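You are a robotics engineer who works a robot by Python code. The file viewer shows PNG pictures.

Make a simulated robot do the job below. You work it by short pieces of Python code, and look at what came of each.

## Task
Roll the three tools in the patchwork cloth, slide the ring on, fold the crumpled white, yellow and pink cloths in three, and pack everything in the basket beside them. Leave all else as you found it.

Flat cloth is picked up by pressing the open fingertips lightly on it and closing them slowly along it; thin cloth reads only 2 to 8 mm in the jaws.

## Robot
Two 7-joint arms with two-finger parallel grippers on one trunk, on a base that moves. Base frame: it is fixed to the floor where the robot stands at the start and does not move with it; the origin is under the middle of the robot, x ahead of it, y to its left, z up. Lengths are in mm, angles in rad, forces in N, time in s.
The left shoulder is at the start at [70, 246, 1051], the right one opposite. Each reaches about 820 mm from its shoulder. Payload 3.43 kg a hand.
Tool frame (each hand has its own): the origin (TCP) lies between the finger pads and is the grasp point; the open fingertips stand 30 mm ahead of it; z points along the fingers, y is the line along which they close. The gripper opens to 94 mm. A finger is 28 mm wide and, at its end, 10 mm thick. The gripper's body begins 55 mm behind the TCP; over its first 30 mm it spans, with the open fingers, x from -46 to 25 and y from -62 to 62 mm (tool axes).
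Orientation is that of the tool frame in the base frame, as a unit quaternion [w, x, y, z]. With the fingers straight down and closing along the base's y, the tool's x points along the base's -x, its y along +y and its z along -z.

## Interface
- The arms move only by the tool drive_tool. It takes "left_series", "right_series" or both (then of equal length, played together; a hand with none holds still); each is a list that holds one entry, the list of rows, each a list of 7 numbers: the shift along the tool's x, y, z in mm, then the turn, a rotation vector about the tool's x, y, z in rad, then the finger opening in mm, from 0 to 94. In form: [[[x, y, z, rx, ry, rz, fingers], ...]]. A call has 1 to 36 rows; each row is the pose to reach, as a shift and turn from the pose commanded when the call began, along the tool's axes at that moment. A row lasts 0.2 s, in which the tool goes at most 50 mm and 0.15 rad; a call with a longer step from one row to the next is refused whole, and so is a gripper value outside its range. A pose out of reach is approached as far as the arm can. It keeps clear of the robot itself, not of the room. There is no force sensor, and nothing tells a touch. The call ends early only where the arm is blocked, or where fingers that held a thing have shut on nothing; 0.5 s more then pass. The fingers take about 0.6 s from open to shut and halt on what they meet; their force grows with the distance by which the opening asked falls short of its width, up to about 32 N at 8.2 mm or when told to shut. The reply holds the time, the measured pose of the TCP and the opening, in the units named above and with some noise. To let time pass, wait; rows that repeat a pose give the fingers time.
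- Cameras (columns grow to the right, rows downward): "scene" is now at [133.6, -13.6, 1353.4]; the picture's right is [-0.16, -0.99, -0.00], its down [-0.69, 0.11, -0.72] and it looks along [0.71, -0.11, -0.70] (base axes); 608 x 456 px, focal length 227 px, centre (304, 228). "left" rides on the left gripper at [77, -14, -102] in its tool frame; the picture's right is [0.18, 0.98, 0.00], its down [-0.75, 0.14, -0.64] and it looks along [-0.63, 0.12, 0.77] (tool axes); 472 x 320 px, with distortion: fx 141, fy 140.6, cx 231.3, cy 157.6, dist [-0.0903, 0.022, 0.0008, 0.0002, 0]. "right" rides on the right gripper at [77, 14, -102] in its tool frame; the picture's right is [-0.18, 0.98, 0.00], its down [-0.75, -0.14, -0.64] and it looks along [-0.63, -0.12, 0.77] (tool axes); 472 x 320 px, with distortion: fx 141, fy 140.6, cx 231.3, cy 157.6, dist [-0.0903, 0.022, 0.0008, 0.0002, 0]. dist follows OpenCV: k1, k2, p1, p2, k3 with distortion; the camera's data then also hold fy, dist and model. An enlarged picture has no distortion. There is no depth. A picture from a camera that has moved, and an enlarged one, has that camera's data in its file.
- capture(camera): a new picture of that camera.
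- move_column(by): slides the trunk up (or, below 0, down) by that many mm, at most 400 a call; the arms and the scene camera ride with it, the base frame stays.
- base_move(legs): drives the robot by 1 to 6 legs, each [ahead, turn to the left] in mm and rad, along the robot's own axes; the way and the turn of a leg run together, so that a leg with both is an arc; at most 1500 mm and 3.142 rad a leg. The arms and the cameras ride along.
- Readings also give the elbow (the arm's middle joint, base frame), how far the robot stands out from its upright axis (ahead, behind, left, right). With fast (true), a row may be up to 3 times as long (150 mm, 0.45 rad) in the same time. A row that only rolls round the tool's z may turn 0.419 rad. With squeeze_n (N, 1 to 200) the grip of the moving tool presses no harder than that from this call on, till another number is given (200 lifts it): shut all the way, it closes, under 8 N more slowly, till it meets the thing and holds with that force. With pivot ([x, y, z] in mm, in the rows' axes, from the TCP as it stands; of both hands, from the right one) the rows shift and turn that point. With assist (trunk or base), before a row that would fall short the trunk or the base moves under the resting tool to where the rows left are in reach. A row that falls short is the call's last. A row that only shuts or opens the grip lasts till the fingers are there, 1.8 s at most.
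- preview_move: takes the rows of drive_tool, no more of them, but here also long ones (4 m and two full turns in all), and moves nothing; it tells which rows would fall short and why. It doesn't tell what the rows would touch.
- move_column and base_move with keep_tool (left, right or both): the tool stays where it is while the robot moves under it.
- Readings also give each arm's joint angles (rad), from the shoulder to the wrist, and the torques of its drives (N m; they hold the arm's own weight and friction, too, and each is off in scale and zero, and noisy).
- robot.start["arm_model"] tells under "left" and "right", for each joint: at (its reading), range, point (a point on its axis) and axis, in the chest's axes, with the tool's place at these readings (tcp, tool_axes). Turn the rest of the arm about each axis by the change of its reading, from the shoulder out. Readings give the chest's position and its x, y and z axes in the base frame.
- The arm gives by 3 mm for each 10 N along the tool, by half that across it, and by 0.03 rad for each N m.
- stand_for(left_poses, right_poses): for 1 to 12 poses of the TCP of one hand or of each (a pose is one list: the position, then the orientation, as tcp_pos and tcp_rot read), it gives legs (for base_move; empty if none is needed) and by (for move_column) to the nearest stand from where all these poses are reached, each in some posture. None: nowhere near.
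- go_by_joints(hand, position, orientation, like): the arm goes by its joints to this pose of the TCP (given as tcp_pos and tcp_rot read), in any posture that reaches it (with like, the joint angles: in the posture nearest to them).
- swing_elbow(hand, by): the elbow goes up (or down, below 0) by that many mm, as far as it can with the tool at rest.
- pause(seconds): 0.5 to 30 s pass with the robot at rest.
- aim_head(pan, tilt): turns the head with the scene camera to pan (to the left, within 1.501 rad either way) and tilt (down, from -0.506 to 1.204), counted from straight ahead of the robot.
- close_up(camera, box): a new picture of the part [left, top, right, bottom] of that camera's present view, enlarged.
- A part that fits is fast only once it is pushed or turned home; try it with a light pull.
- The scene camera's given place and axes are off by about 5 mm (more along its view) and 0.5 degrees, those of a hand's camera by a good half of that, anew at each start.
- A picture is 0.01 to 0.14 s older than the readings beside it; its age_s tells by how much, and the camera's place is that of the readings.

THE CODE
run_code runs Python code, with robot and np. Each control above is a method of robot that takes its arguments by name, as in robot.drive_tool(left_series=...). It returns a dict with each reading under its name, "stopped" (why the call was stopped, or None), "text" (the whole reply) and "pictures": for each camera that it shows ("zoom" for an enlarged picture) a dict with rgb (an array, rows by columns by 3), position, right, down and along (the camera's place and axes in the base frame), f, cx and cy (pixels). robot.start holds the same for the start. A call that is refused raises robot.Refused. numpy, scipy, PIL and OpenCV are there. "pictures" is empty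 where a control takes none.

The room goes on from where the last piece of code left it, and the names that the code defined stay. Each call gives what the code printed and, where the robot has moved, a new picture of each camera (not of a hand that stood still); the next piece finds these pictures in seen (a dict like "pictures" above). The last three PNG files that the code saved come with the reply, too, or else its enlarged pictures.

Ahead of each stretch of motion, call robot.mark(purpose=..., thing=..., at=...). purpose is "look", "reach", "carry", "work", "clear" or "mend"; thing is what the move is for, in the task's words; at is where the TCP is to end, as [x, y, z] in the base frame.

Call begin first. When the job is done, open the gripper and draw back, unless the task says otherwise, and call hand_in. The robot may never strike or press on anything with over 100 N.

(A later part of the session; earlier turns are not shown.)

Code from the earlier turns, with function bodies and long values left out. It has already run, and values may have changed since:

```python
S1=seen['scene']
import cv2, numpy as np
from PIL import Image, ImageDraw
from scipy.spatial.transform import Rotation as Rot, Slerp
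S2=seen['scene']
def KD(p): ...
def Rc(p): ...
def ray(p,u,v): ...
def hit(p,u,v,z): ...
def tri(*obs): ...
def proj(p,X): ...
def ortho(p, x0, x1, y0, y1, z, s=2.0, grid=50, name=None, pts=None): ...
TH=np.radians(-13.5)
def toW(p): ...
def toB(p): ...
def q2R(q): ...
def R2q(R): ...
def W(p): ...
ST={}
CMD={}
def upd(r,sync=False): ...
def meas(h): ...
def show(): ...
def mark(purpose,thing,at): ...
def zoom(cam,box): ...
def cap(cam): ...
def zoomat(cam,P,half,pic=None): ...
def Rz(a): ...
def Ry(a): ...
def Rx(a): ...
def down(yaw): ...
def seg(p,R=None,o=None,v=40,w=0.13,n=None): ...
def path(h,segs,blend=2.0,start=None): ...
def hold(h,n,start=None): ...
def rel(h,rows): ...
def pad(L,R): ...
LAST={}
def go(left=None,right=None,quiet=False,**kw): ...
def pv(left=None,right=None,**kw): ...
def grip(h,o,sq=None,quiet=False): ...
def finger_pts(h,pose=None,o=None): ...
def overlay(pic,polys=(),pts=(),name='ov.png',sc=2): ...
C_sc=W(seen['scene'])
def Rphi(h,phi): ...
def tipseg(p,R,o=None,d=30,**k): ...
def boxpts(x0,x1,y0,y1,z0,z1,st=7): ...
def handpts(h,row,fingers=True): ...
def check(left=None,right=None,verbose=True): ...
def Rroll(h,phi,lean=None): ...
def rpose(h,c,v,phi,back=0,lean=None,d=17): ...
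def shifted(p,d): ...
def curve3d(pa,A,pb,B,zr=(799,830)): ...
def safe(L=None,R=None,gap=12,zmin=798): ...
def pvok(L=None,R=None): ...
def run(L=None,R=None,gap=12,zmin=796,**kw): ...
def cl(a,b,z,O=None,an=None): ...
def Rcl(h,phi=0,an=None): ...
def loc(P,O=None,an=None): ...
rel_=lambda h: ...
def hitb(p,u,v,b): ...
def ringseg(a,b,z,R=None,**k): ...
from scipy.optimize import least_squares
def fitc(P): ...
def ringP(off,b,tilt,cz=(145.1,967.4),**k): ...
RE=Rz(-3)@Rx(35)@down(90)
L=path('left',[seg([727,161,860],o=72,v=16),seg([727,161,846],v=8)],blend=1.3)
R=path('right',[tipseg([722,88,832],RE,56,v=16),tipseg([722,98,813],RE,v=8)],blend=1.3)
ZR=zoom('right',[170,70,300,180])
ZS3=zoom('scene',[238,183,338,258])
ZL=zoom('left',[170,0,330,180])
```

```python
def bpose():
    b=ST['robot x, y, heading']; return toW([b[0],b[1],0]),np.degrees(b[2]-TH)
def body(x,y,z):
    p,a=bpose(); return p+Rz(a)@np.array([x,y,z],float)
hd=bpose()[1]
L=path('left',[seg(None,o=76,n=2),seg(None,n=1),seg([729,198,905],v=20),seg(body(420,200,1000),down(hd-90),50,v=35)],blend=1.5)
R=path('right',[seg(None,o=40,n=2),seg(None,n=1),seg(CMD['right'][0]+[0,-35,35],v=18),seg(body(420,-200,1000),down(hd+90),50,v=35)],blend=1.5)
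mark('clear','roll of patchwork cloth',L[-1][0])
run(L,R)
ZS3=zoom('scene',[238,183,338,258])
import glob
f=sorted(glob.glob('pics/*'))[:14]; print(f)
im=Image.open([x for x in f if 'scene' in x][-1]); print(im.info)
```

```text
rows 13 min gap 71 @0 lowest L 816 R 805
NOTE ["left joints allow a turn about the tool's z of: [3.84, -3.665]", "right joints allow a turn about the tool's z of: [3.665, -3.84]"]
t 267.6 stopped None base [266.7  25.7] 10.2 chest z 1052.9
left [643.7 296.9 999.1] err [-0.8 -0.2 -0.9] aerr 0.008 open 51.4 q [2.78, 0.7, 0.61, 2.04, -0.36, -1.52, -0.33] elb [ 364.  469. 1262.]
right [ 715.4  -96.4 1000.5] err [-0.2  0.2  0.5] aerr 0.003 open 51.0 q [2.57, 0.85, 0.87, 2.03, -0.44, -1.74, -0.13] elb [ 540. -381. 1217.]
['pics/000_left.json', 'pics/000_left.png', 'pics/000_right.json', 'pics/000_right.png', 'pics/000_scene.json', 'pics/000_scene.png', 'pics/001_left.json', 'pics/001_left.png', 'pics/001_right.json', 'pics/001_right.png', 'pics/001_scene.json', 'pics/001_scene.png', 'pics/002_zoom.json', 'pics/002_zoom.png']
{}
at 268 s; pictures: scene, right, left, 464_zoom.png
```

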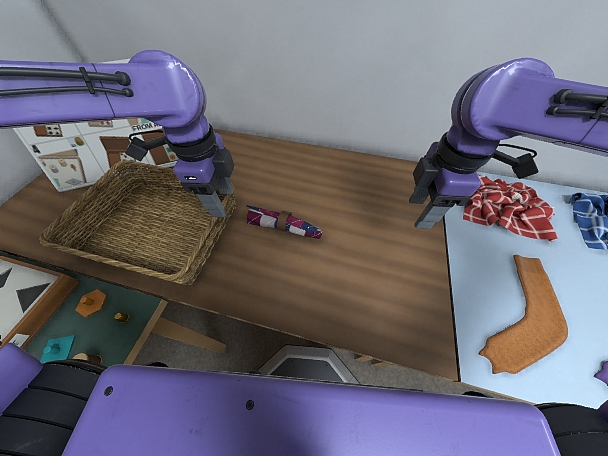

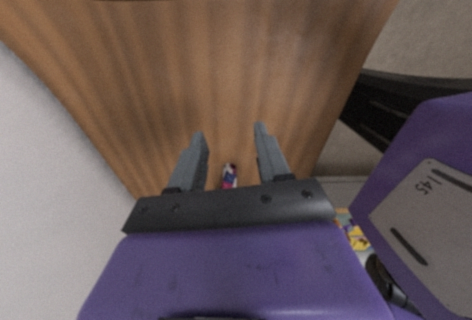

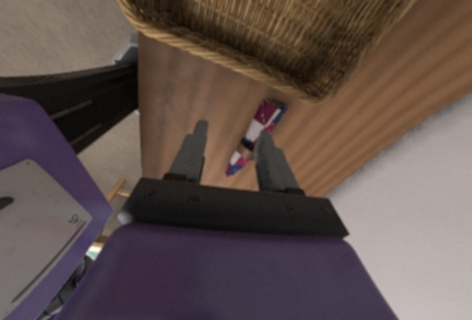

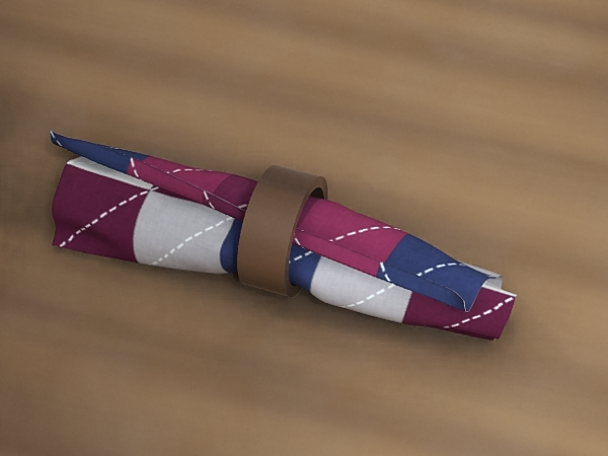

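```python
import json
print([x for x in sorted(glob.glob('pics/*scene.png'))[:6]])
def load(n):
    d=json.load(open('pics/'+n+'.json')); d['rgb']=np.array(Image.open('pics/'+n+'.png').convert('RGB')); return W(d)
Sr=load([x for x in sorted(glob.glob('pics/*scene.png'))][2][5:-4]); print(Sr['along'])
for n,a,z in [('sew foot',(473,343),0),('sew corner',(572,266),900),('sew corner2',(403,212),900),('sew corner',(572,266),800),('blue foot',(260,405),0)]: print(n,hit(Sr,*a,z))
print('blue far',hit(C_sc,590,372,0))
S2w=W(S2);S1w=W(S1)
print('white',hit(S2w,243,262,815),'yellow',hit(S2w,307,243,815),'green edge',hit(S2w,131,313,800),hit(S2w,508,372,800),'white foot',hit(S2w,62,364,0),'green foot',hit(S2w,400,433,0))
print('box',hit(S2w,341,272,840),hit(S2w,344,217,840))
def simlegs(legs):
    p,a=bpose(); p=p[:2].copy(); a=np.radians(a); out=[]
    for d,t in legs:
        for i in range(20):
            a+=t/40; p=p+d/20*np.array([np.cos(a),np.sin(a)]); a+=t/40
            if i%5==4: out.append([*p,np.degrees(a)])
    return np.array(out)
print(simlegs([[-560,0.45],[0,0.6],[360,0.35]]))
```

```text
['pics/000_scene.png', 'pics/001_scene.png', 'pics/009_scene.png', 'pics/014_scene.png', 'pics/019_scene.png', 'pics/022_scene.png']
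[ 0.5 -0.6 -0.6]
sew foot [ -192.5 -1300.7     0. ]
sew corner [-173.5 -938.5  900. ]
sew corner2 [ 321.  -926.4  900. ]
sew corner [ -233.5 -1126.4   800. ]
blue foot [ 557.3 -245.5    0. ]
blue far [  375.8 -1396.6     0. ]
white [-275.6  653.5  815. ] yellow [-68.4 797.5 815. ] green edge [-519.8  414.8  800. ] [457.6 418.  800. ] white foot [-1426.9   498.1     0. ] green foot [416.5 497.2   0. ]
box [ 66.6 635.3 840. ] [ 69.9 976.4 840. ]
[[ 130.6   -6.9   16.7]
 [  -1.   -54.5   23.1]
 [-126.4 -116.6   29.6]
 [-244.  -192.4   36. ]
 [-244.  -192.4   44.6]
 [-244.  -192.4   53.2]
 [-244.  -192.4   61.8]
 [-244.  -192.4   70.4]
 [-217.5 -106.4   75.4]
 [-198.7  -18.5   80.4]
 [-187.6   70.8   85.4]
 [-184.4  160.7   90.4]]
at 268 s; pictures: none, as the robot has not moved
```

```python
def plan3(target,head,t1,t3):
    # back arc, turn on the spot, forward arc
    a0=np.radians(bpose()[1]); t2=np.radians(head)-a0-t1-t3
    f=lambda x:simlegs([[x[0],t1],[0,t2],[x[1],t3]])[-1,:2]-np.array(target)
    x=least_squares(f,[-400,400]).x
    return [[float(x[0]),t1],[0.,float(t2)],[float(x[1]),t3]]
def drive(legs,**k):
    o={h:CMD[h][2] for h in CMD}
    r=robot.base_move(legs=legs,**k); upd(r,True)
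    for h in o: CMD[h][2]=o[h]
    for c,p in r['pictures'].items(): LAST[c]=W(p)
    show(); return r
def head(pan,tilt):
    r=robot.aim_head(pan=pan,tilt=tilt); upd(r); return r
legs=plan3((-275,165),90,0.35,0.4); print(legs); print(simlegs(legs))
mark('reach','white cloth',[-275,585,1000])
drive(legs); head(0,0.98)
```

```text
[[-660.0021022320082, 0.35], [0.0, 0.6421768777756619], [376.6891202451313, 0.4]]
[[ 105.8  -10.7   15.2]
 [ -51.3  -61.    20.3]
 [-203.4 -124.8   25.3]
 [-349.3 -201.7   30.3]
 [-349.3 -201.7   39.5]
 [-349.3 -201.7   48.7]
 [-349.3 -201.7   57.9]
 [-349.3 -201.7   67.1]
 [-317.1 -113.3   72.8]
 [-293.8  -22.1   78.5]
 [-279.7   71.    84.3]
 [-275.   165.    90. ]]
t 275.4 stopped None base [-273.5  164.3] 89.3 chest z 1052.9
left [-468.4  589.6  999.2] err [0. 0. 0.] aerr 0.000 open 51.4 q [2.78, 0.69, 0.61, 2.04, -0.36, -1.52, -0.33] elb [-691.  346. 1263.]
right [-69.1 584.6 999.5] err [0. 0. 0.] aerr 0.000 open 51.0 q [2.57, 0.85, 0.87, 2.03, -0.45, -1.73, -0.13] elb [ 177.  357. 1217.]
at 276 s; pictures: scene, right, left
```

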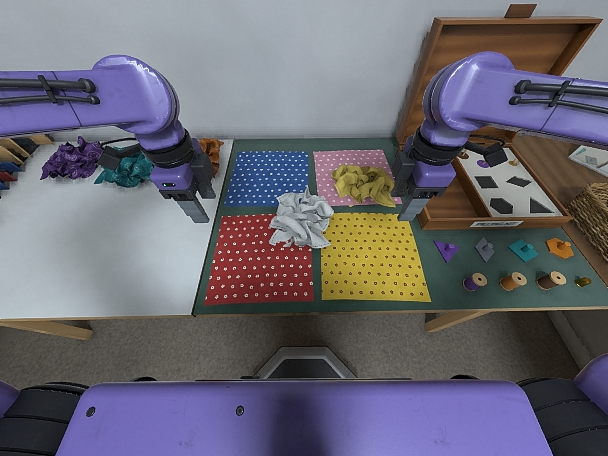

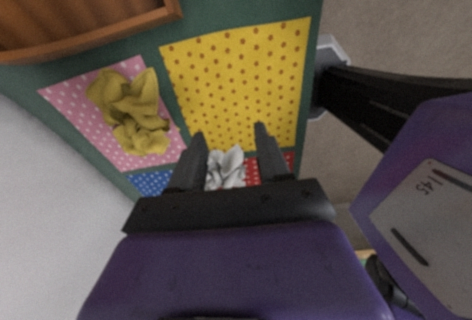

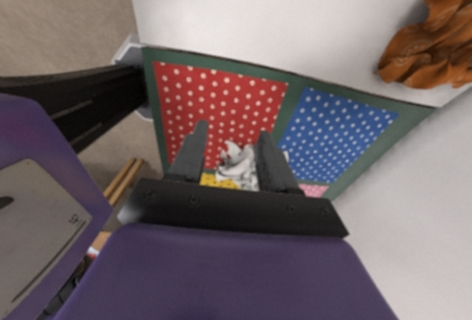

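```python
G_sc=W(seen['scene']);G_l=W(seen['left']);G_r=W(seen['right'])
ZW=zoom('scene',[254,182,350,254])
ZY=zoom('scene',[315,152,411,224])
ZR=zoom('right',[60,50,210,165])
```

```text
at 276 s; pictures: 469_zoom.png, 470_zoom.png, 471_zoom.png
```

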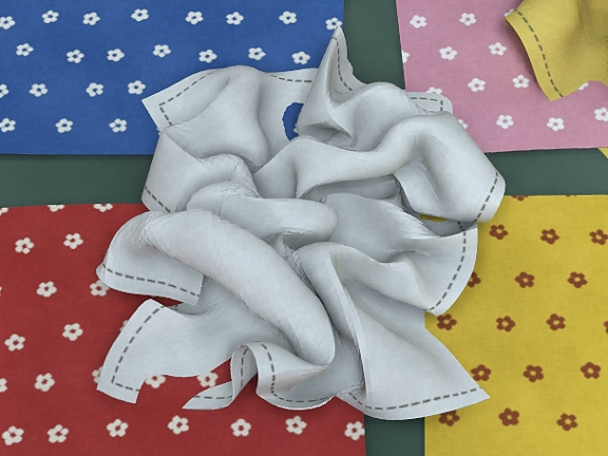

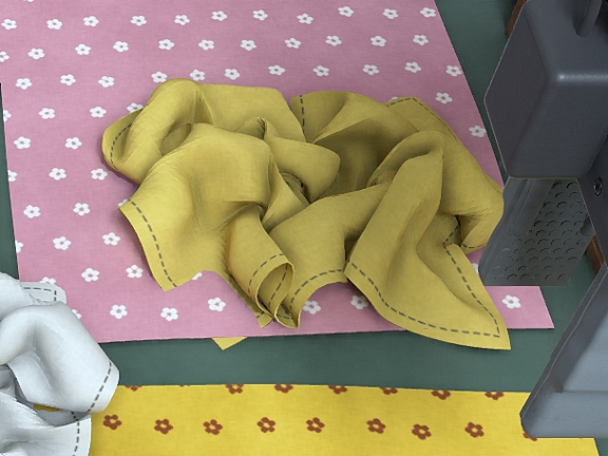

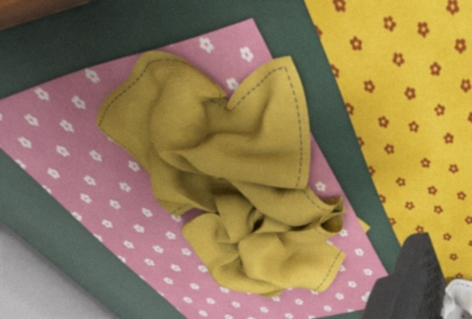

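```python
ZW2=zoom('scene',[298,215,342,255])
ZR=zoom('right',[195,135,265,200])
ZL=zoom('left',[205,135,275,200])
```

```text
at 276 s; pictures: 472_zoom.png, 473_zoom.png, 474_zoom.png
```

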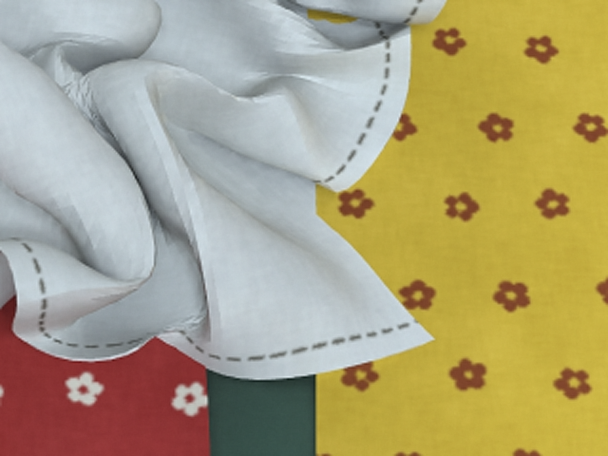

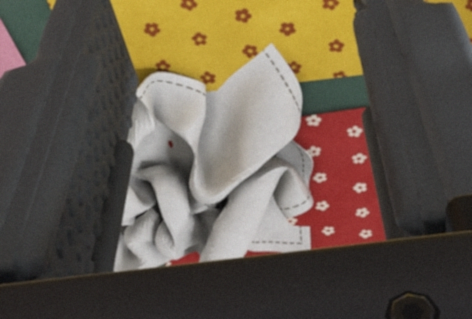

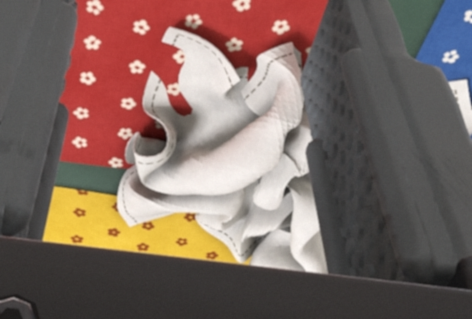

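```python
print('yellow sq corner pts')
print(tri((ZW2,360,375),(ZR,283,47)), tri((ZW2,417,295),(ZR,250,50)))
print('tip',tri((ZW2,433,339),(ZR,272,44)))
print('NL corner',tri((ZW,97,389),(ZL,171,26)),tri((ZW,97,389),(ZR,310,250)))
print('NL cut',tri((ZW,135,402),(ZL,163,41)))
print('near tip',tri((ZW,182,407),(ZL,153,70)))
print('left edge',tri((ZW,97,270),(ZL,292,42)))
for n,a in dict(FL=(142,100),FR=(452,101),NL=(97,389),top=(340,20)).items(): print(n,hit(ZW,*a,802),hit(ZW,*a,815))
print('table',tri((G_sc,195,315),(S2w,131,313)),'red corner',tri((G_sc,205,304),(S2w,143,307),(G_l,153,61)),'pink corner',tri((G_sc,313,151),(S2w,278,217),(G_r,37,90)))
ortho(ZW,-420,-130,520,820,805,s=2.5,grid=20,name='o1.png');
```

```text
yellow sq corner pts
(array([-209.8,  590.3,  785.9]), array([1., 1.])) (array([-196.9,  605.6,  800.5]), array([0.6, 0.6]))
tip (array([-194.4,  593.1,  801.7]), array([1., 1.]))
NL corner (array([-359.8,  596. ,  811.6]), array([2.7, 2.7])) (array([-361.8,  596.2,  807.4]), array([0.5, 0.5]))
NL cut (array([-344.5,  593.9,  803.5]), array([2.7, 2.7]))
near tip (array([-324.4,  591.4,  803.2]), array([2.6, 2.6]))
left edge (array([-363.4,  656.6,  814.8]), array([3.9, 3.9]))
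FL [-351.6  762.9  802. ] [-349.7  751.4  815. ]
FR [-198.7  759.8  802. ] [-200.5  748.3  815. ]
NL [-362.5  598.8  802. ] [-360.3  591.3  815. ]
top [-252.5  815.7  802. ] [-253.   802.9  815. ]
table (array([-518.6,  414.5,  801.1]), array([0.4, 0.4])) red corner (array([-501.3,  438.7,  800.2]), array([0.6, 0.5, 0.3])) pink corner (array([-123.4,  667. , 1028.1]), array([125.8,  21.2, 136.4]))
at 276 s; pictures: o1.png
```

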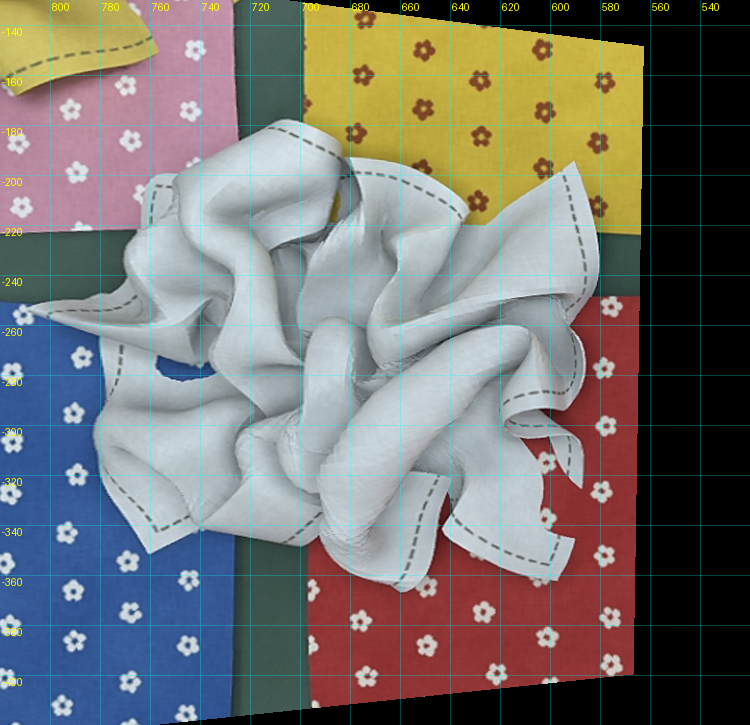

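```python
def uv(a): return np.array([np.cos(np.radians(a)),np.sin(np.radians(a)),0.])
def P3(x,y,z=0): return np.array([x,y,z],float)
cL=P3(-351,759)+13*uv(-63)+7*uv(27); cR=P3(-361.5,597.5)+13*uv(65)+7*uv(-25)
L=path('left',[seg(cL+[0,0,925],down(-60),36,v=38),seg(cL+[0,0,885],down(-63),v=18)])
R=path('right',[seg(cR+[20,0,930],down(75),36,v=38,w=0.14),seg(cR+[0,0,885],down(65),v=18)])
mark('reach','white cloth',R[-1][0])
run(L,R)
ZL=zoom('left',[175,70,305,175]);ZR=zoom('right',[165,70,295,175])
ZW=zoom('scene',[240,170,350,254])
```

```text
rows 18 min gap 32 @15 lowest L 855 R 855
NOTE ["left joints allow a turn about the tool's z of: [1.92, -3.84]", "right joints allow a turn about the tool's z of: [0.0, -5.934]"]
t 280.4 stopped None base [-273.5  164.3] 89.3 chest z 1053.3
left [-339.2  750.6  885.1] err [-0.3 -0.   0.1] aerr 0.003 open 36.4 q [1.98, 0.23, 0.98, 1.23, -0.56, -1.53, -1.41] elb [-558.  509. 1153.]
right [-349.7  605.8  885.5] err [-0.  -0.5  0.5] aerr 0.005 open 36.0 q [2.42, -0.26, 0.76, 1.52, -0.1, -1.12, 1.71] elb [-119.  430. 1245.]
at 280 s; pictures: scene, right, left, 477_zoom.png, 478_zoom.png, 479_zoom.png
```

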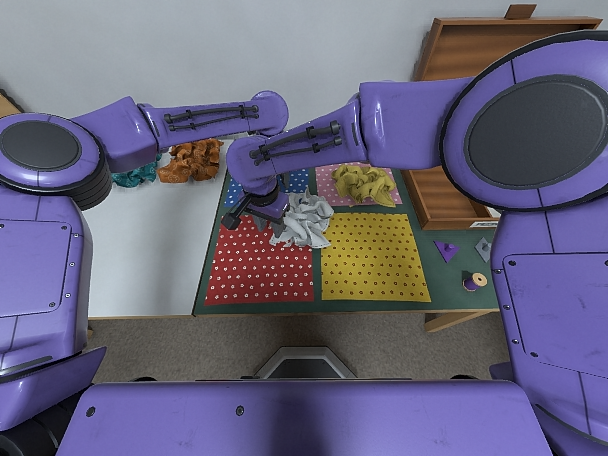

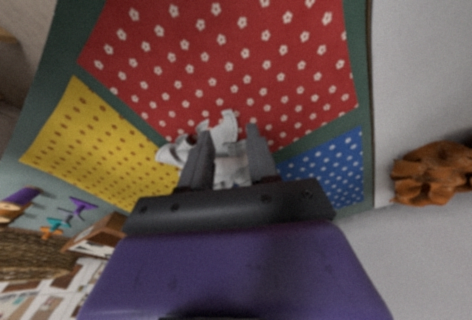

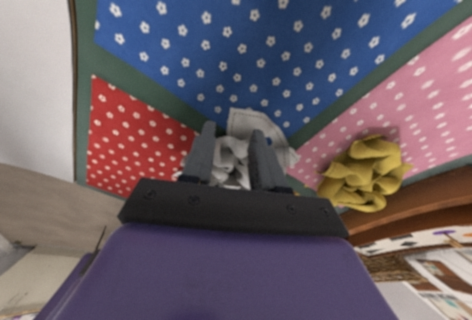

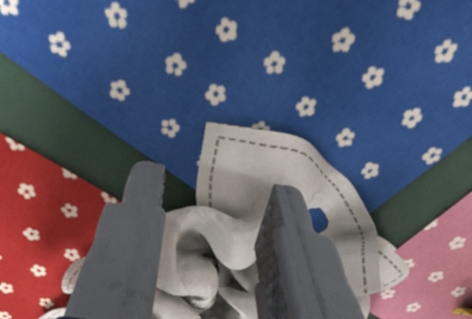

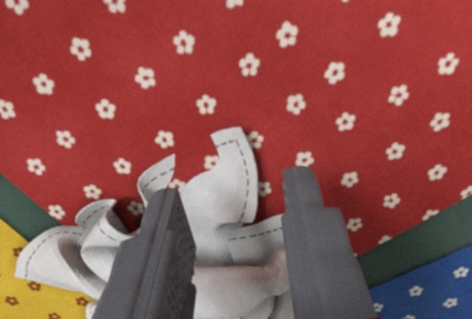

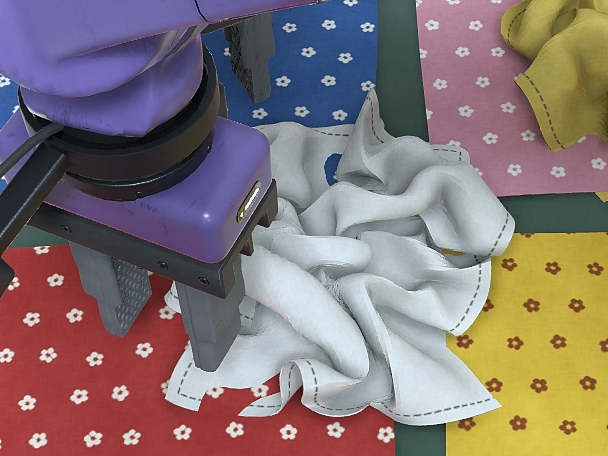

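```python
ZW0=load('469_zoom')
a,e=tri((ZW0,142,100),(ZL,206,122)); b,e2=tri((ZW,165,398),(ZR,241,126)); print(a,e,b,e2)
cL=P3(a[0],a[1])+11*uv(-63)+6*uv(27); cR=P3(b[0],b[1])+11*uv(65)+7*uv(-25)
L=path('left',[seg(cL+[0,0,845],down(-63),36,v=16),seg(cL+[0,0,831],v=5)],blend=1.3)
R=path('right',[seg(cR+[0,0,845],down(65),36,v=16),seg(cR+[0,0,831],v=5)],blend=1.3)
mark('reach','white cloth',R[-1][0])
run(L,R)
ZL=zoom('left',[175,70,305,175]);ZR=zoom('right',[165,70,295,175])
```

```text
[-349.3  759.4  806.7] [1.7 1.7] [-359.   593.2  816.6] [2.4 2.4]
rows 7 min gap 34 @0 lowest L 801 R 801
NOTE ["left joints allow a turn about the tool's z of: [1.745, -4.538]", "right joints allow a turn about the tool's z of: [0.175, -5.585]"]
t 282.1 stopped None base [-273.5  164.3] 89.3 chest z 1053.5
left [-339.   751.7  831.4] err [ 0.  -0.6  0.4] aerr 0.003 open 36.4 q [1.9, 0.21, 0.95, 1.22, -0.64, -1.42, -1.44] elb [-554.  517. 1129.]
right [-347.8  599.6  831. ] err [ 0.2 -0.6  0. ] aerr 0.006 open 36.0 q [2.28, -0.25, 0.77, 1.55, -0.31, -1.02, 1.79] elb [-115.  456. 1217.]
at 282 s; pictures: scene, right, left, 483_zoom.png, 484_zoom.png
```

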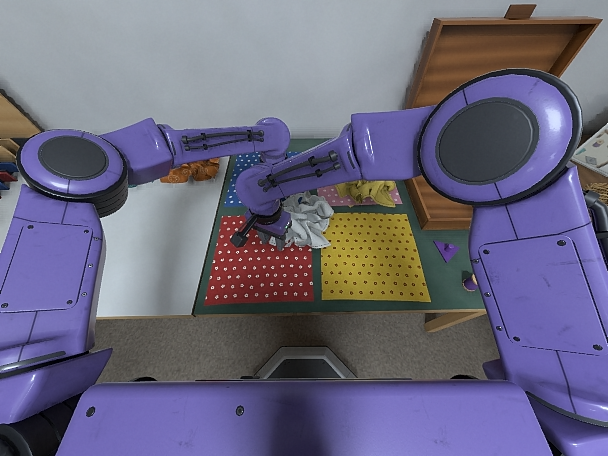

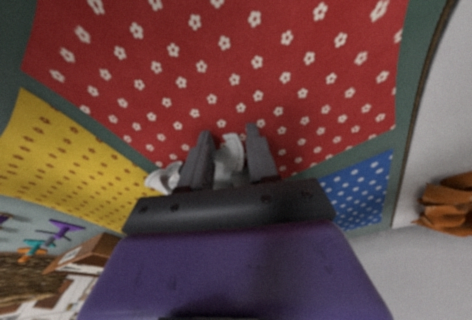

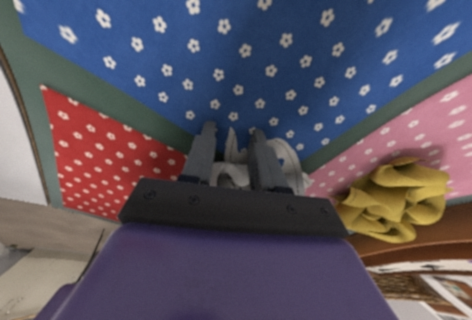

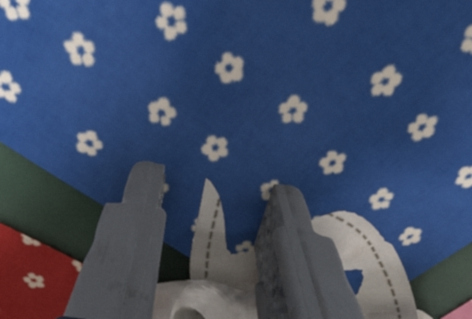

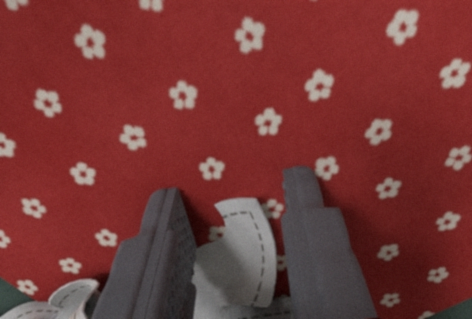

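```python
mark('reach','white cloth',cR+[0,0,829.5])
L=path('left',[seg(cL+[0,0,829.7],n=1),seg(cL+8*uv(27)+[0,0,829.7],o=0,n=6),seg(None,n=1)],blend=1)
R=path('right',[seg(cR+[0,0,829.4],n=1),seg(cR+8*uv(-25)+[0,0,829.4],o=0,n=6),seg(None,n=1)],blend=1)
run(L,R,squeeze_n=25)
assert min(ST['left_opening'],ST['right_opening'])>0.9
mark('carry','white cloth',cR+[0,0,900])
L=path('left',[seg(CMD['left'][0]+[0,0,70],v=16)]); R=path('right',[seg(CMD['right'][0]+[0,0,70],v=16)])
run(L,R)
ZL=zoom('left',[155,70,325,190]);ZR=zoom('right',[145,70,315,190])
```

```text
rows 9 min gap 41 @0 lowest L 800 R 799
NOTE ["left joints allow a turn about the tool's z of: [1.745, -4.538]", "right joints allow a turn about the tool's z of: [0.349, -5.585]"]
t 284.8 stopped None base [-273.5  164.3] 89.3 chest z 1053.4
left [-332.8  755.1  831.3] err [-0.9 -0.9  1.6] aerr 0.003 open 0.0 q [1.88, 0.19, 0.95, 1.19, -0.64, -1.43, -1.44] elb [-547.  519. 1126.]
right [-341.1  595.6  830.5] err [-0.3 -1.2  1.1] aerr 0.006 open 1.8 q [2.29, -0.23, 0.77, 1.58, -0.31, -1.0, 1.78] elb [-111.  455. 1221.]
Traceback (most recent call last):
  File "code112", line 6, in <module>
    assert min(ST['left_opening'],ST['right_opening'])>0.9
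           ^^^^^^^^^^^^^^^^^^^^^^^^^^^^^^^^^^^^^^^^^^^^^^^
AssertionError
at 285 s; pictures: scene, right, left
```

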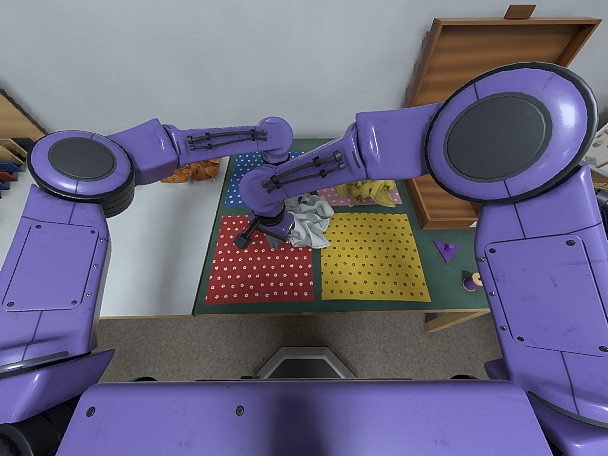

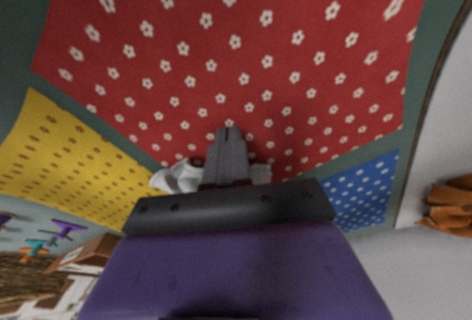

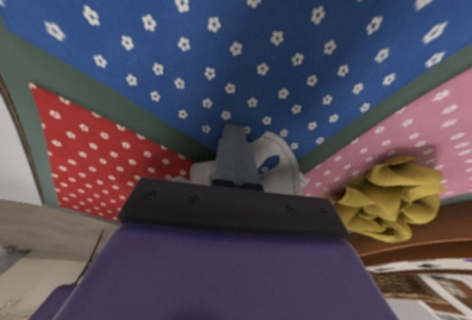

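```python
ZL=zoom('left',[195,105,295,185])
ZW=zoom('scene',[245,160,335,228])
```

```text
at 285 s; pictures: 489_zoom.png, 490_zoom.png
```

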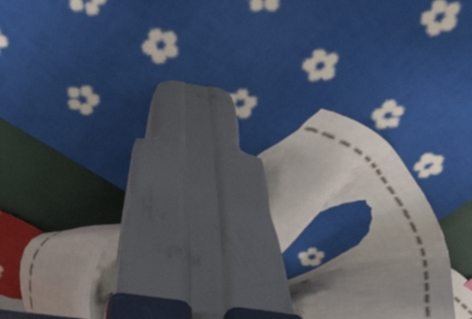

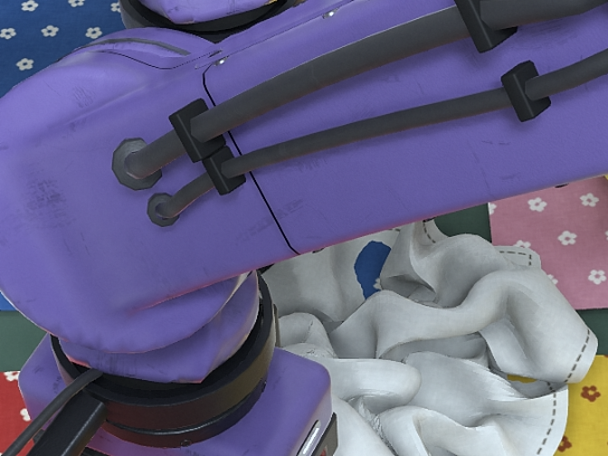

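```python
mark('mend','white cloth',cL+[0,0,860])
run(L=path('left',[seg(CMD['left'][0]+[0,0,12],v=8),seg(cL+[0,0,860],o=44,v=12)],blend=1.3))
ZL=zoom('left',[175,70,305,185])
```

```text
rows 5 min gap 44 @4 lowest L 802 R 799
NOTE ["left joints allow a turn about the tool's z of: [1.745, -4.363]"]
t 286.3 stopped None base [-273.5  164.3] 89.3 chest z 1052.8
left [-339.5  751.7  860.6] err [-0.5 -0.6  0.6] aerr 0.003 open 44.2 q [1.94, 0.23, 0.98, 1.23, -0.61, -1.48, -1.42] elb [-558.  513. 1141.]
right [-340.9  595.8  830.5] err [-0.1 -1.   1.1] aerr 0.006 open 1.8 q [2.29, -0.23, 0.77, 1.58, -0.31, -1.0, 1.78] elb [-111.  455. 1220.]
at 286 s; pictures: scene, left, 493_zoom.png
```

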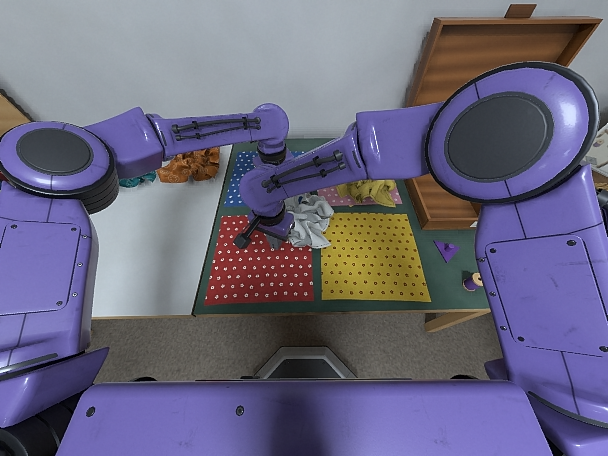

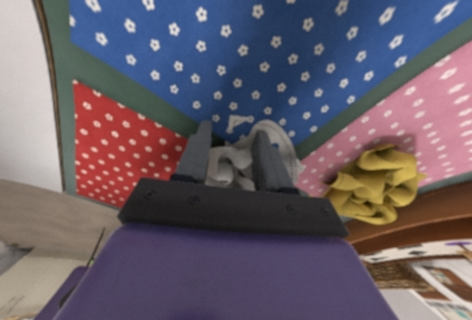

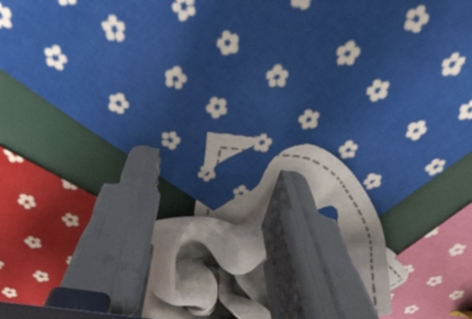

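```python
a=hit(ZL,207,132,802); b=hit(ZL,197,202,802); print(a,b,np.degrees(np.arctan2(*(b-a)[[1,0]])))
a=P3(a[0],a[1])-2*uv(27)
cL=a+12*uv(-63)+24*uv(27)
Rt=Rot.from_rotvec(uv(-63)*np.radians(1.5)).as_matrix()@down(-63)
print('outer-inner dz',(Rt@[0,-17,30])[2]-(Rt@[0,17,30])[2], down(-63)[:,1])
mark('mend','white cloth',cL+[0,0,829.5])
run(L=path('left',[tipseg(cL+[0,0,812],Rt,34,v=12),tipseg(cL+[0,0,799.5],Rt,v=5)],blend=1.3))
run(L=path('left',[tipseg(cL+[0,0,799.5]+0.5*uv(27),Rt,0,n=3),seg(None,n=1)],blend=1),squeeze_n=25)
ZL=zoom('left',[195,105,295,185])
```

```text
[-347.2  759.3  802. ] [-328.6  726.4  802. ] -60.538878600214936
outer-inner dz -0.8900162424676878 [0.9 0.5 0. ]
rows 6 min gap 45 @0 lowest L 799 R 799
NOTE ["left joints allow a turn about the tool's z of: [1.745, -4.538]"]
t 287.6 stopped None base [-273.5  164.3] 89.3 chest z 1052.9
left [-323.2  757.1  831.8] err [-0.3 -1.2  2.3] aerr 0.006 open 34.2 q [1.88, 0.18, 0.97, 1.18, -0.65, -1.41, -1.44] elb [-544.  519. 1124.]
right [-340.9  595.8  830.5] err [-0.1 -1.   1.1] aerr 0.006 open 1.8 q [2.29, -0.23, 0.77, 1.58, -0.31, -1.0, 1.78] elb [-111.  455. 1220.]
rows 5 min gap 48 @0 lowest L 799 R 799
NOTE ["left joints allow a turn about the tool's z of: [1.745, -4.538]"]
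t 294.7 stopped None base [-273.5  164.3] 89.3 chest z 1052.8
left [-322.7  757.4  831.3] err [-0.3 -1.1  1.8] aerr 0.004 open 0.0 q [1.87, 0.18, 0.96, 1.18, -0.65, -1.41, -1.44] elb [-543.  520. 1123.]
right [-340.9  595.8  830.5] err [-0.1 -1.   1.1] aerr 0.006 open 1.8 q [2.29, -0.23, 0.77, 1.58, -0.31, -1.0, 1.78] elb [-111.  455. 1220.]
at 295 s; pictures: scene, left, 499_zoom.png
```

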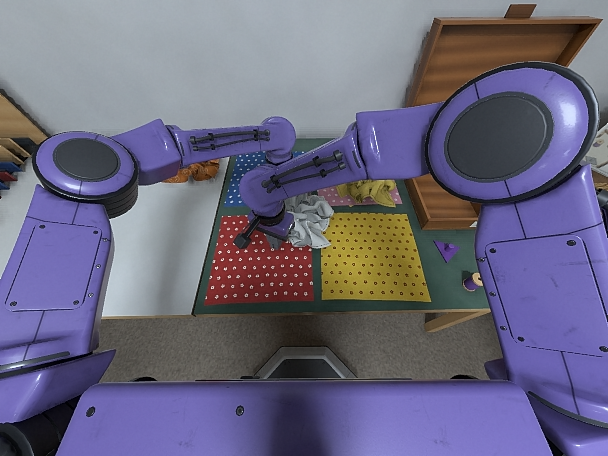

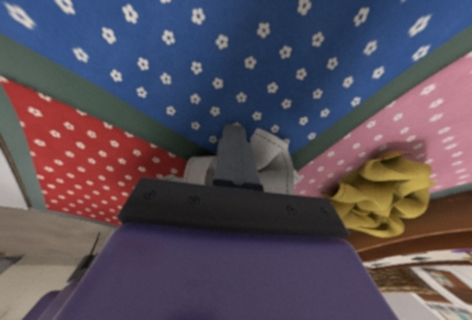

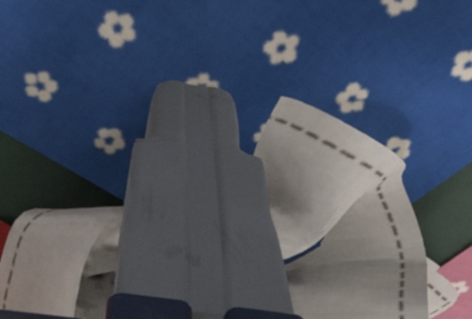

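```python
L=path('left',[seg(CMD['left'][0]+[0,0,25],o=10,v=14),seg([-420,700,960],down(-35),36,v=35),seg(body(430,230,1010),down(-10),v=35)],blend=1.5)
R=hold('right',4)+path('right',[seg([-325,620,900],v=16),seg([-285,660,1000],down(85),v=26),seg([-270,660,1130],down(110),v=28),seg([-240,620,1260],down(135),v=30)],blend=2)
mark('carry','white cloth',R[-1][0])
run(L,R)
```

```text
rows 25 min gap 17 @5 lowest L 804 R 799
NOTE ["left joints allow a turn about the tool's z of: [3.491, -3.665]", "right joints allow a turn about the tool's z of: [2.443, -4.363]"]
t 300.3 stopped None base [-273.5  164.3] 89.3 chest z 1053.3
left [-497.4  596.1 1010.1] err [ 0.9 -1.   0.1] aerr 0.005 open 37.0 q [2.75, 0.81, 0.65, 2.01, -0.39, -1.67, -0.46] elb [-716.  344. 1240.]
right [-239.2  619.  1260.9] err [ 0.8 -1.   0.9] aerr 0.008 open 1.8 q [2.59, 0.03, 1.1, 0.85, 0.52, -2.61, 1.06] elb [ -43.  395. 1293.]
at 300 s; pictures: scene, right, left
```

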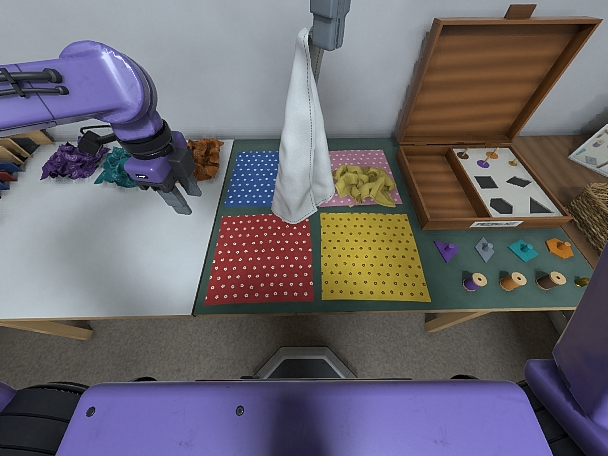

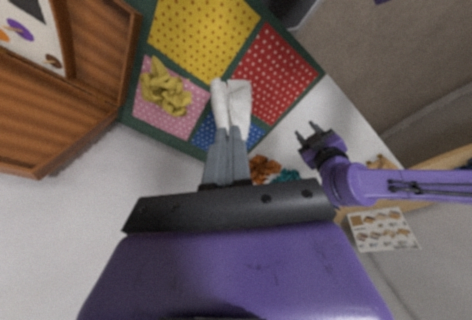

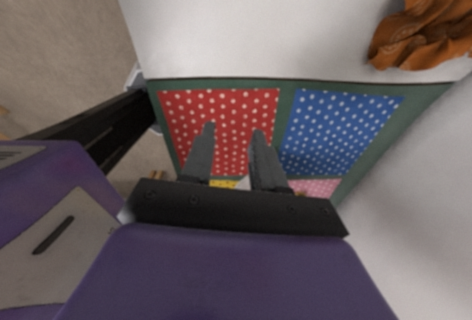

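```python
ZW=zoom('scene',[215,100,385,228])
ZR=zoom('right',[190,65,280,150])
H_sc=W(seen['scene'])
def hitv(p,u,v,vv):
    d=ray(p,u,v); o=p['position']; return o+d*(vv-o[1])/d[1]
for a in [(290,222),(272,207),(334,192),(317,210)]: print(a,hitv(H_sc,*a,610),hitv(H_sc,*a,650))
```

```text
(290, 222) [-302.2  610.   885.8] [-305.8  650.   829.5]
(272, 207) [-339.4  610.   944.4] [-347.6  650.   895.5]
(334, 192) [-205.9  610.   990.7] [-197.5  650.   947.5]
(317, 210) [-238.3  610.   931.6] [-233.9  650.   881.1]
at 304 s; pictures: 504_zoom.png, 505_zoom.png
```

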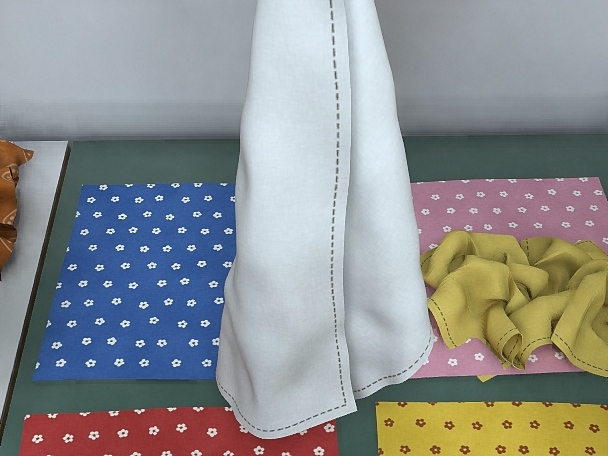

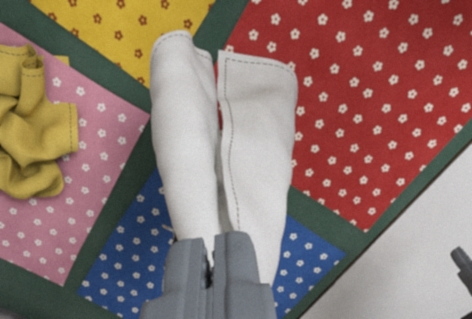

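```python
X,e=tri((ZW,356,410),(ZR,219,50)); print(X,e,np.linalg.norm(X-(meas('right')[0]-[0,0,25])))
curve3d(ZW,[(320,423),(275,438),(245,428),(225,395)],ZR,[(219,50),(250,56),(280,63),(293,68),(297,82)],zr=(820,1100))
curve3d(ZW,[(348,350),(348,250),(351,150)],ZR,[(219,50),(218,80),(221,130),(219,180),(222,230)],zr=(850,1230))
curve3d(ZW,[(370,394),(405,381),(430,358)],ZR,[(212,60),(196,46),(190,32),(170,32),(155,45),(150,65)],zr=(820,1100))
ZL=zoom('left',[190,150,300,200])
```

```text
[-239.4  622.4  895.1] [2.4 2.4] 340.8108083316295
(320, 423) [-266.7  607.1  902.5] 0.1
(275, 438) [-296.9  599.1  897.2] 0.2
(245, 428) [-317.   606.   899.5] 15.9
(225, 395) [-326.9  605.7  935.8] 40.6
(348, 350) [-248.1  637.8  940.5] 0.3
(348, 250) [-250.6  638.9 1024.2] 0.6
(351, 150) [-251.   639.8 1088.5] 0.6
(370, 394) [-232.3  629.   905.2] 0.3
(405, 381) [-211.3  620.1  929.8] 0.2
(430, 358) [-194.2  635.3  934.5] 0.0
at 304 s; pictures: 506_zoom.png
```

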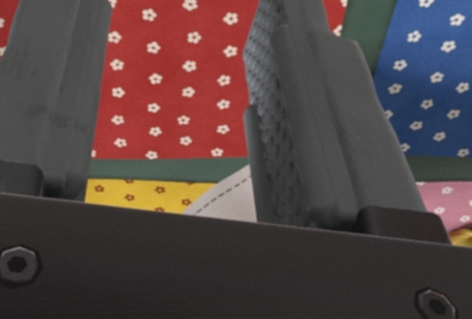

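```python
a0=np.radians(bpose()[1])
def legs4(x): return [[x[0],-0.25],[0,x[2]],[x[1],-0.45],[x[3],0]]
def res(x):
    o=simlegs(legs4(x))[-1]; return [o[0]-150,o[1]-10,(o[2]-0)*10,(x[3]-0)*1]
x=least_squares(res,[-300,450,-0.8,0]).x
legs=[[float(a),float(b)] for a,b in legs4(x)[:3]]; print(legs); o=simlegs(legs)
print(np.c_[o,o[:,0]+455*np.cos(np.radians(o[:,2]))+35*np.sin(np.radians(o[:,2])),o[:,1]+455*np.sin(np.radians(o[:,2]))-35*np.cos(np.radians(o[:,2]))])
```

```text
[[-262.55852300542534, -0.25], [0.0, -0.8586194490192313], [475.1869612373308, -0.45]]
[[-276.4   98.7   85.7 -207.5  549.8]
 [-283.3   33.5   82.1 -186.4  479.4]
 [-294.3  -31.2   78.6 -169.7  407.8]
 [-309.3  -95.1   75.  -157.6  335.3]
 [-309.3  -95.1   62.7  -69.4  293.1]
 [-309.3  -95.1   50.4    7.8  233. ]
 [-309.3  -95.1   38.1   70.4  158. ]
 [-309.3  -95.1   25.8  115.6   71.3]
 [-199.7  -49.6   19.3  241.3   68.1]
 [ -85.6  -16.6   12.9  365.7   50.8]
 [  31.5    3.3    6.4  487.5   19.6]
 [ 150.    10.    -0.   605.   -25. ]]
at 304 s; pictures: none, as the robot has not moved
```

```python
def res(x):
    o=simlegs([[x[0],-0.25],[0,x[2]],[x[1],-0.45]])[-1]; return [o[0]+50,o[1]-10,o[2]*10]
x=least_squares(res,[-300,300,-0.8]).x
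legs=[[float(x[0]),-0.25],[0.,float(x[2])],[float(x[1]),-0.45]]; print(legs)
mark('carry','white cloth',[405,-25,1260])
drive(legs)
ZW=zoom('scene',[215,110,395,245])
ZR=zoom('right',[180,55,290,150])
```

```text
[[-214.71757867749528, -0.25], [0.0, -0.8586194490192306], [261.5278554704324, -0.45]]
t 310.4 stopped None base [-53.1  10.9] 0.7 chest z 1053.3
left [ 370.7  245.8 1010. ] err [0. 0. 0.] aerr 0.000 open 37.0 q [2.75, 0.81, 0.65, 2.01, -0.39, -1.67, -0.46] elb [ 114.  458. 1241.]
right [ 399.4  -11.1 1260.5] err [0. 0. 0.] aerr 0.000 open 1.8 q [2.59, 0.03, 1.1, 0.85, 0.52, -2.61, 1.06] elb [ 181. -213. 1293.]
at 311 s; pictures: scene, right, left, 508_zoom.png, 509_zoom.png
```

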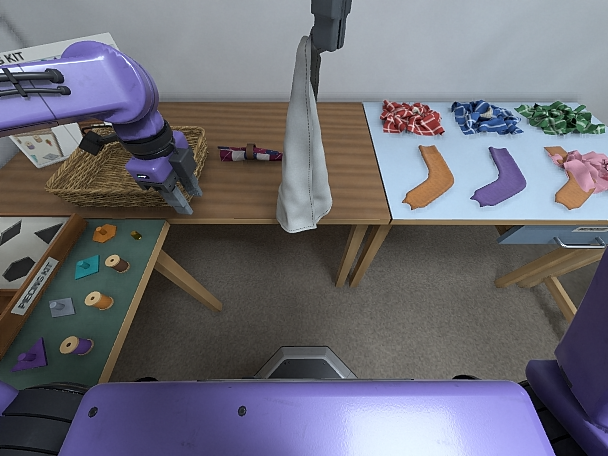

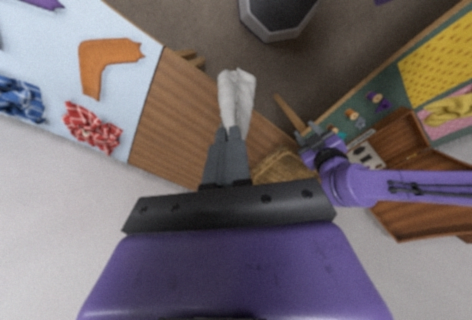

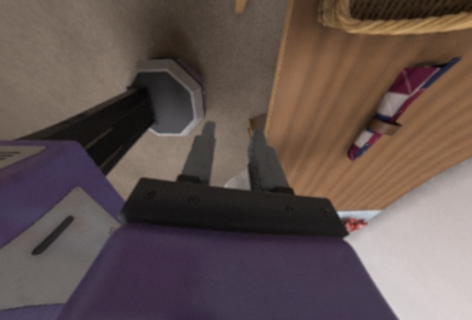

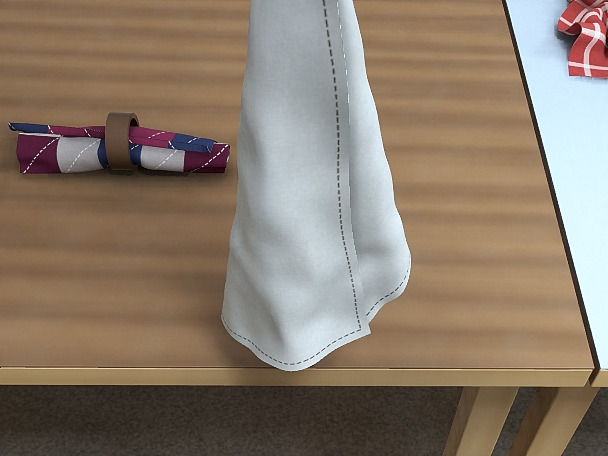

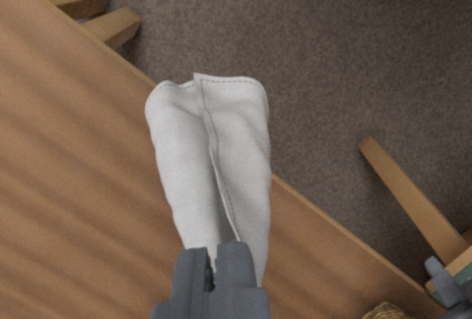

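```python
R=path('right',[seg([305,70,1255],down(45),v=25)],blend=2)
L=path('left',[seg([320,300,1010],v=15)],blend=2)
mark('carry','white cloth',[610,75,1255])
run(L,R,quiet=True)
drive([[305,-0.012]])
ZW=zoom('scene',[170,130,370,280])
```

```text
rows 7 min gap 147 @6 lowest L 980 R 1225
NOTE ["left joints allow a turn about the tool's z of: [2.967, -3.316]", "right joints allow a turn about the tool's z of: [2.094, -4.712]"]
t 316.3 stopped None base [247.9  15.7] -0.0 chest z 1053.5
left [ 627.6  295.6 1009.2] err [0. 0. 0.] aerr 0.000 open 37.0 q [2.75, 1.22, 0.78, 2.18, -0.42, -2.04, -0.22] elb [ 384.  524. 1155.]
right [ 609.7   65.7 1254.4] err [0. 0. 0.] aerr 0.000 open 1.8 q [2.74, -0.04, 1.18, 1.04, 0.55, -2.41, 1.18] elb [ 441. -195. 1314.]
at 317 s; pictures: scene, right, left, 514_zoom.png
```

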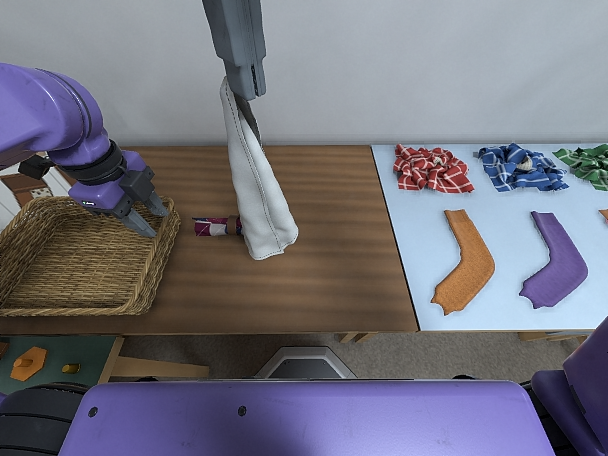

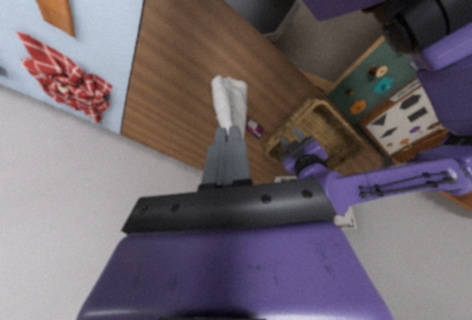

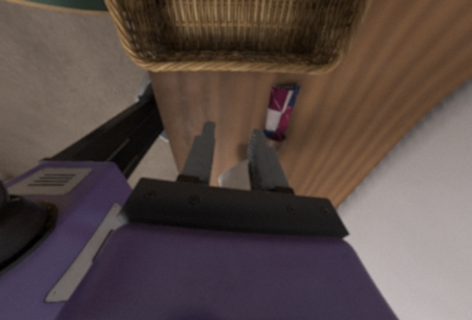

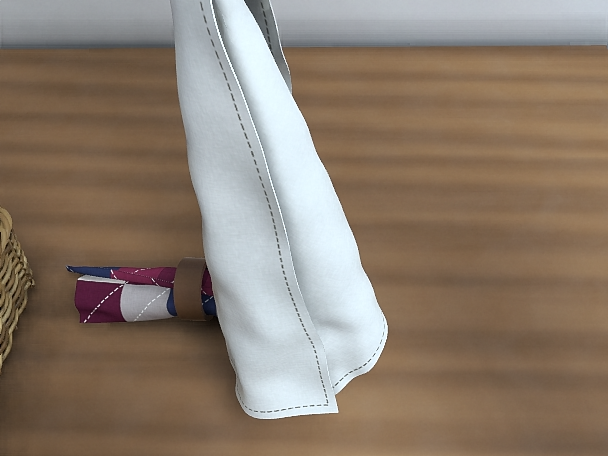

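```python
ZW=zoom('scene',[190,70,320,170])
ZR=zoom('right',[200,65,262,140])
ZL=zoom('left',[205,145,265,195])
```

```text
at 320 s; pictures: 516_zoom.png, 517_zoom.png, 518_zoom.png
```

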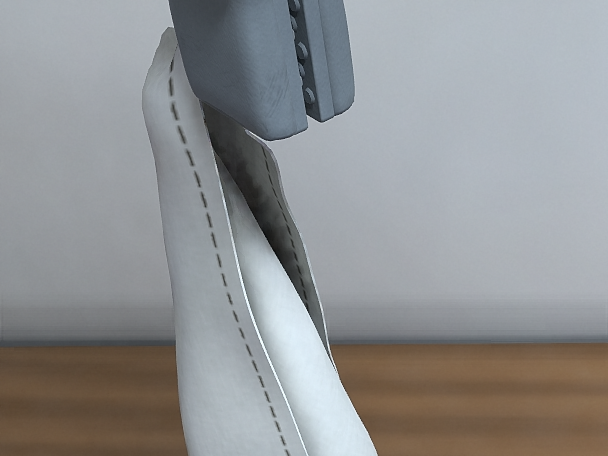

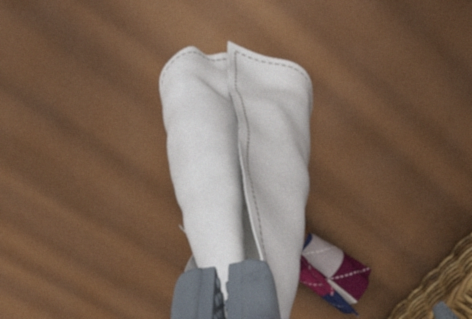

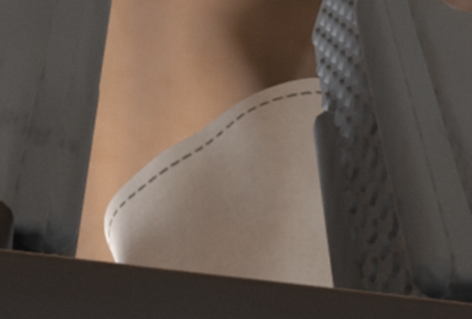

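```python
R=path('right',[seg([640,-20,1250],down(112),w=0.14),seg([660,-60,1250],down(180),w=0.14)],blend=2)
mark('work','white cloth',R[-1][0])
run(R=R)
ZW=zoom('scene',[265,100,445,260])
ZR=zoom('right',[185,55,285,150])
```

```text
rows 19 min gap 151 @0 lowest L 979 R 1220
NOTE ["right joints allow a turn about the tool's z of: [4.712, -2.094]"]
t 324.3 stopped None base [247.9  15.7] -0.0 chest z 1053.1
left [ 627.3  295.3 1009.5] err [-0.3 -0.3  0.3] aerr 0.000 open 37.0 q [2.75, 1.22, 0.78, 2.18, -0.42, -2.04, -0.22] elb [ 384.  524. 1155.]
right [ 659.1  -60.6 1250.3] err [-0.9 -0.6  0.3] aerr 0.004 open 1.8 q [2.55, 0.33, 1.37, 1.23, 0.37, -2.62, -1.06] elb [ 480. -299. 1285.]
at 325 s; pictures: scene, right, 521_zoom.png, 522_zoom.png
```

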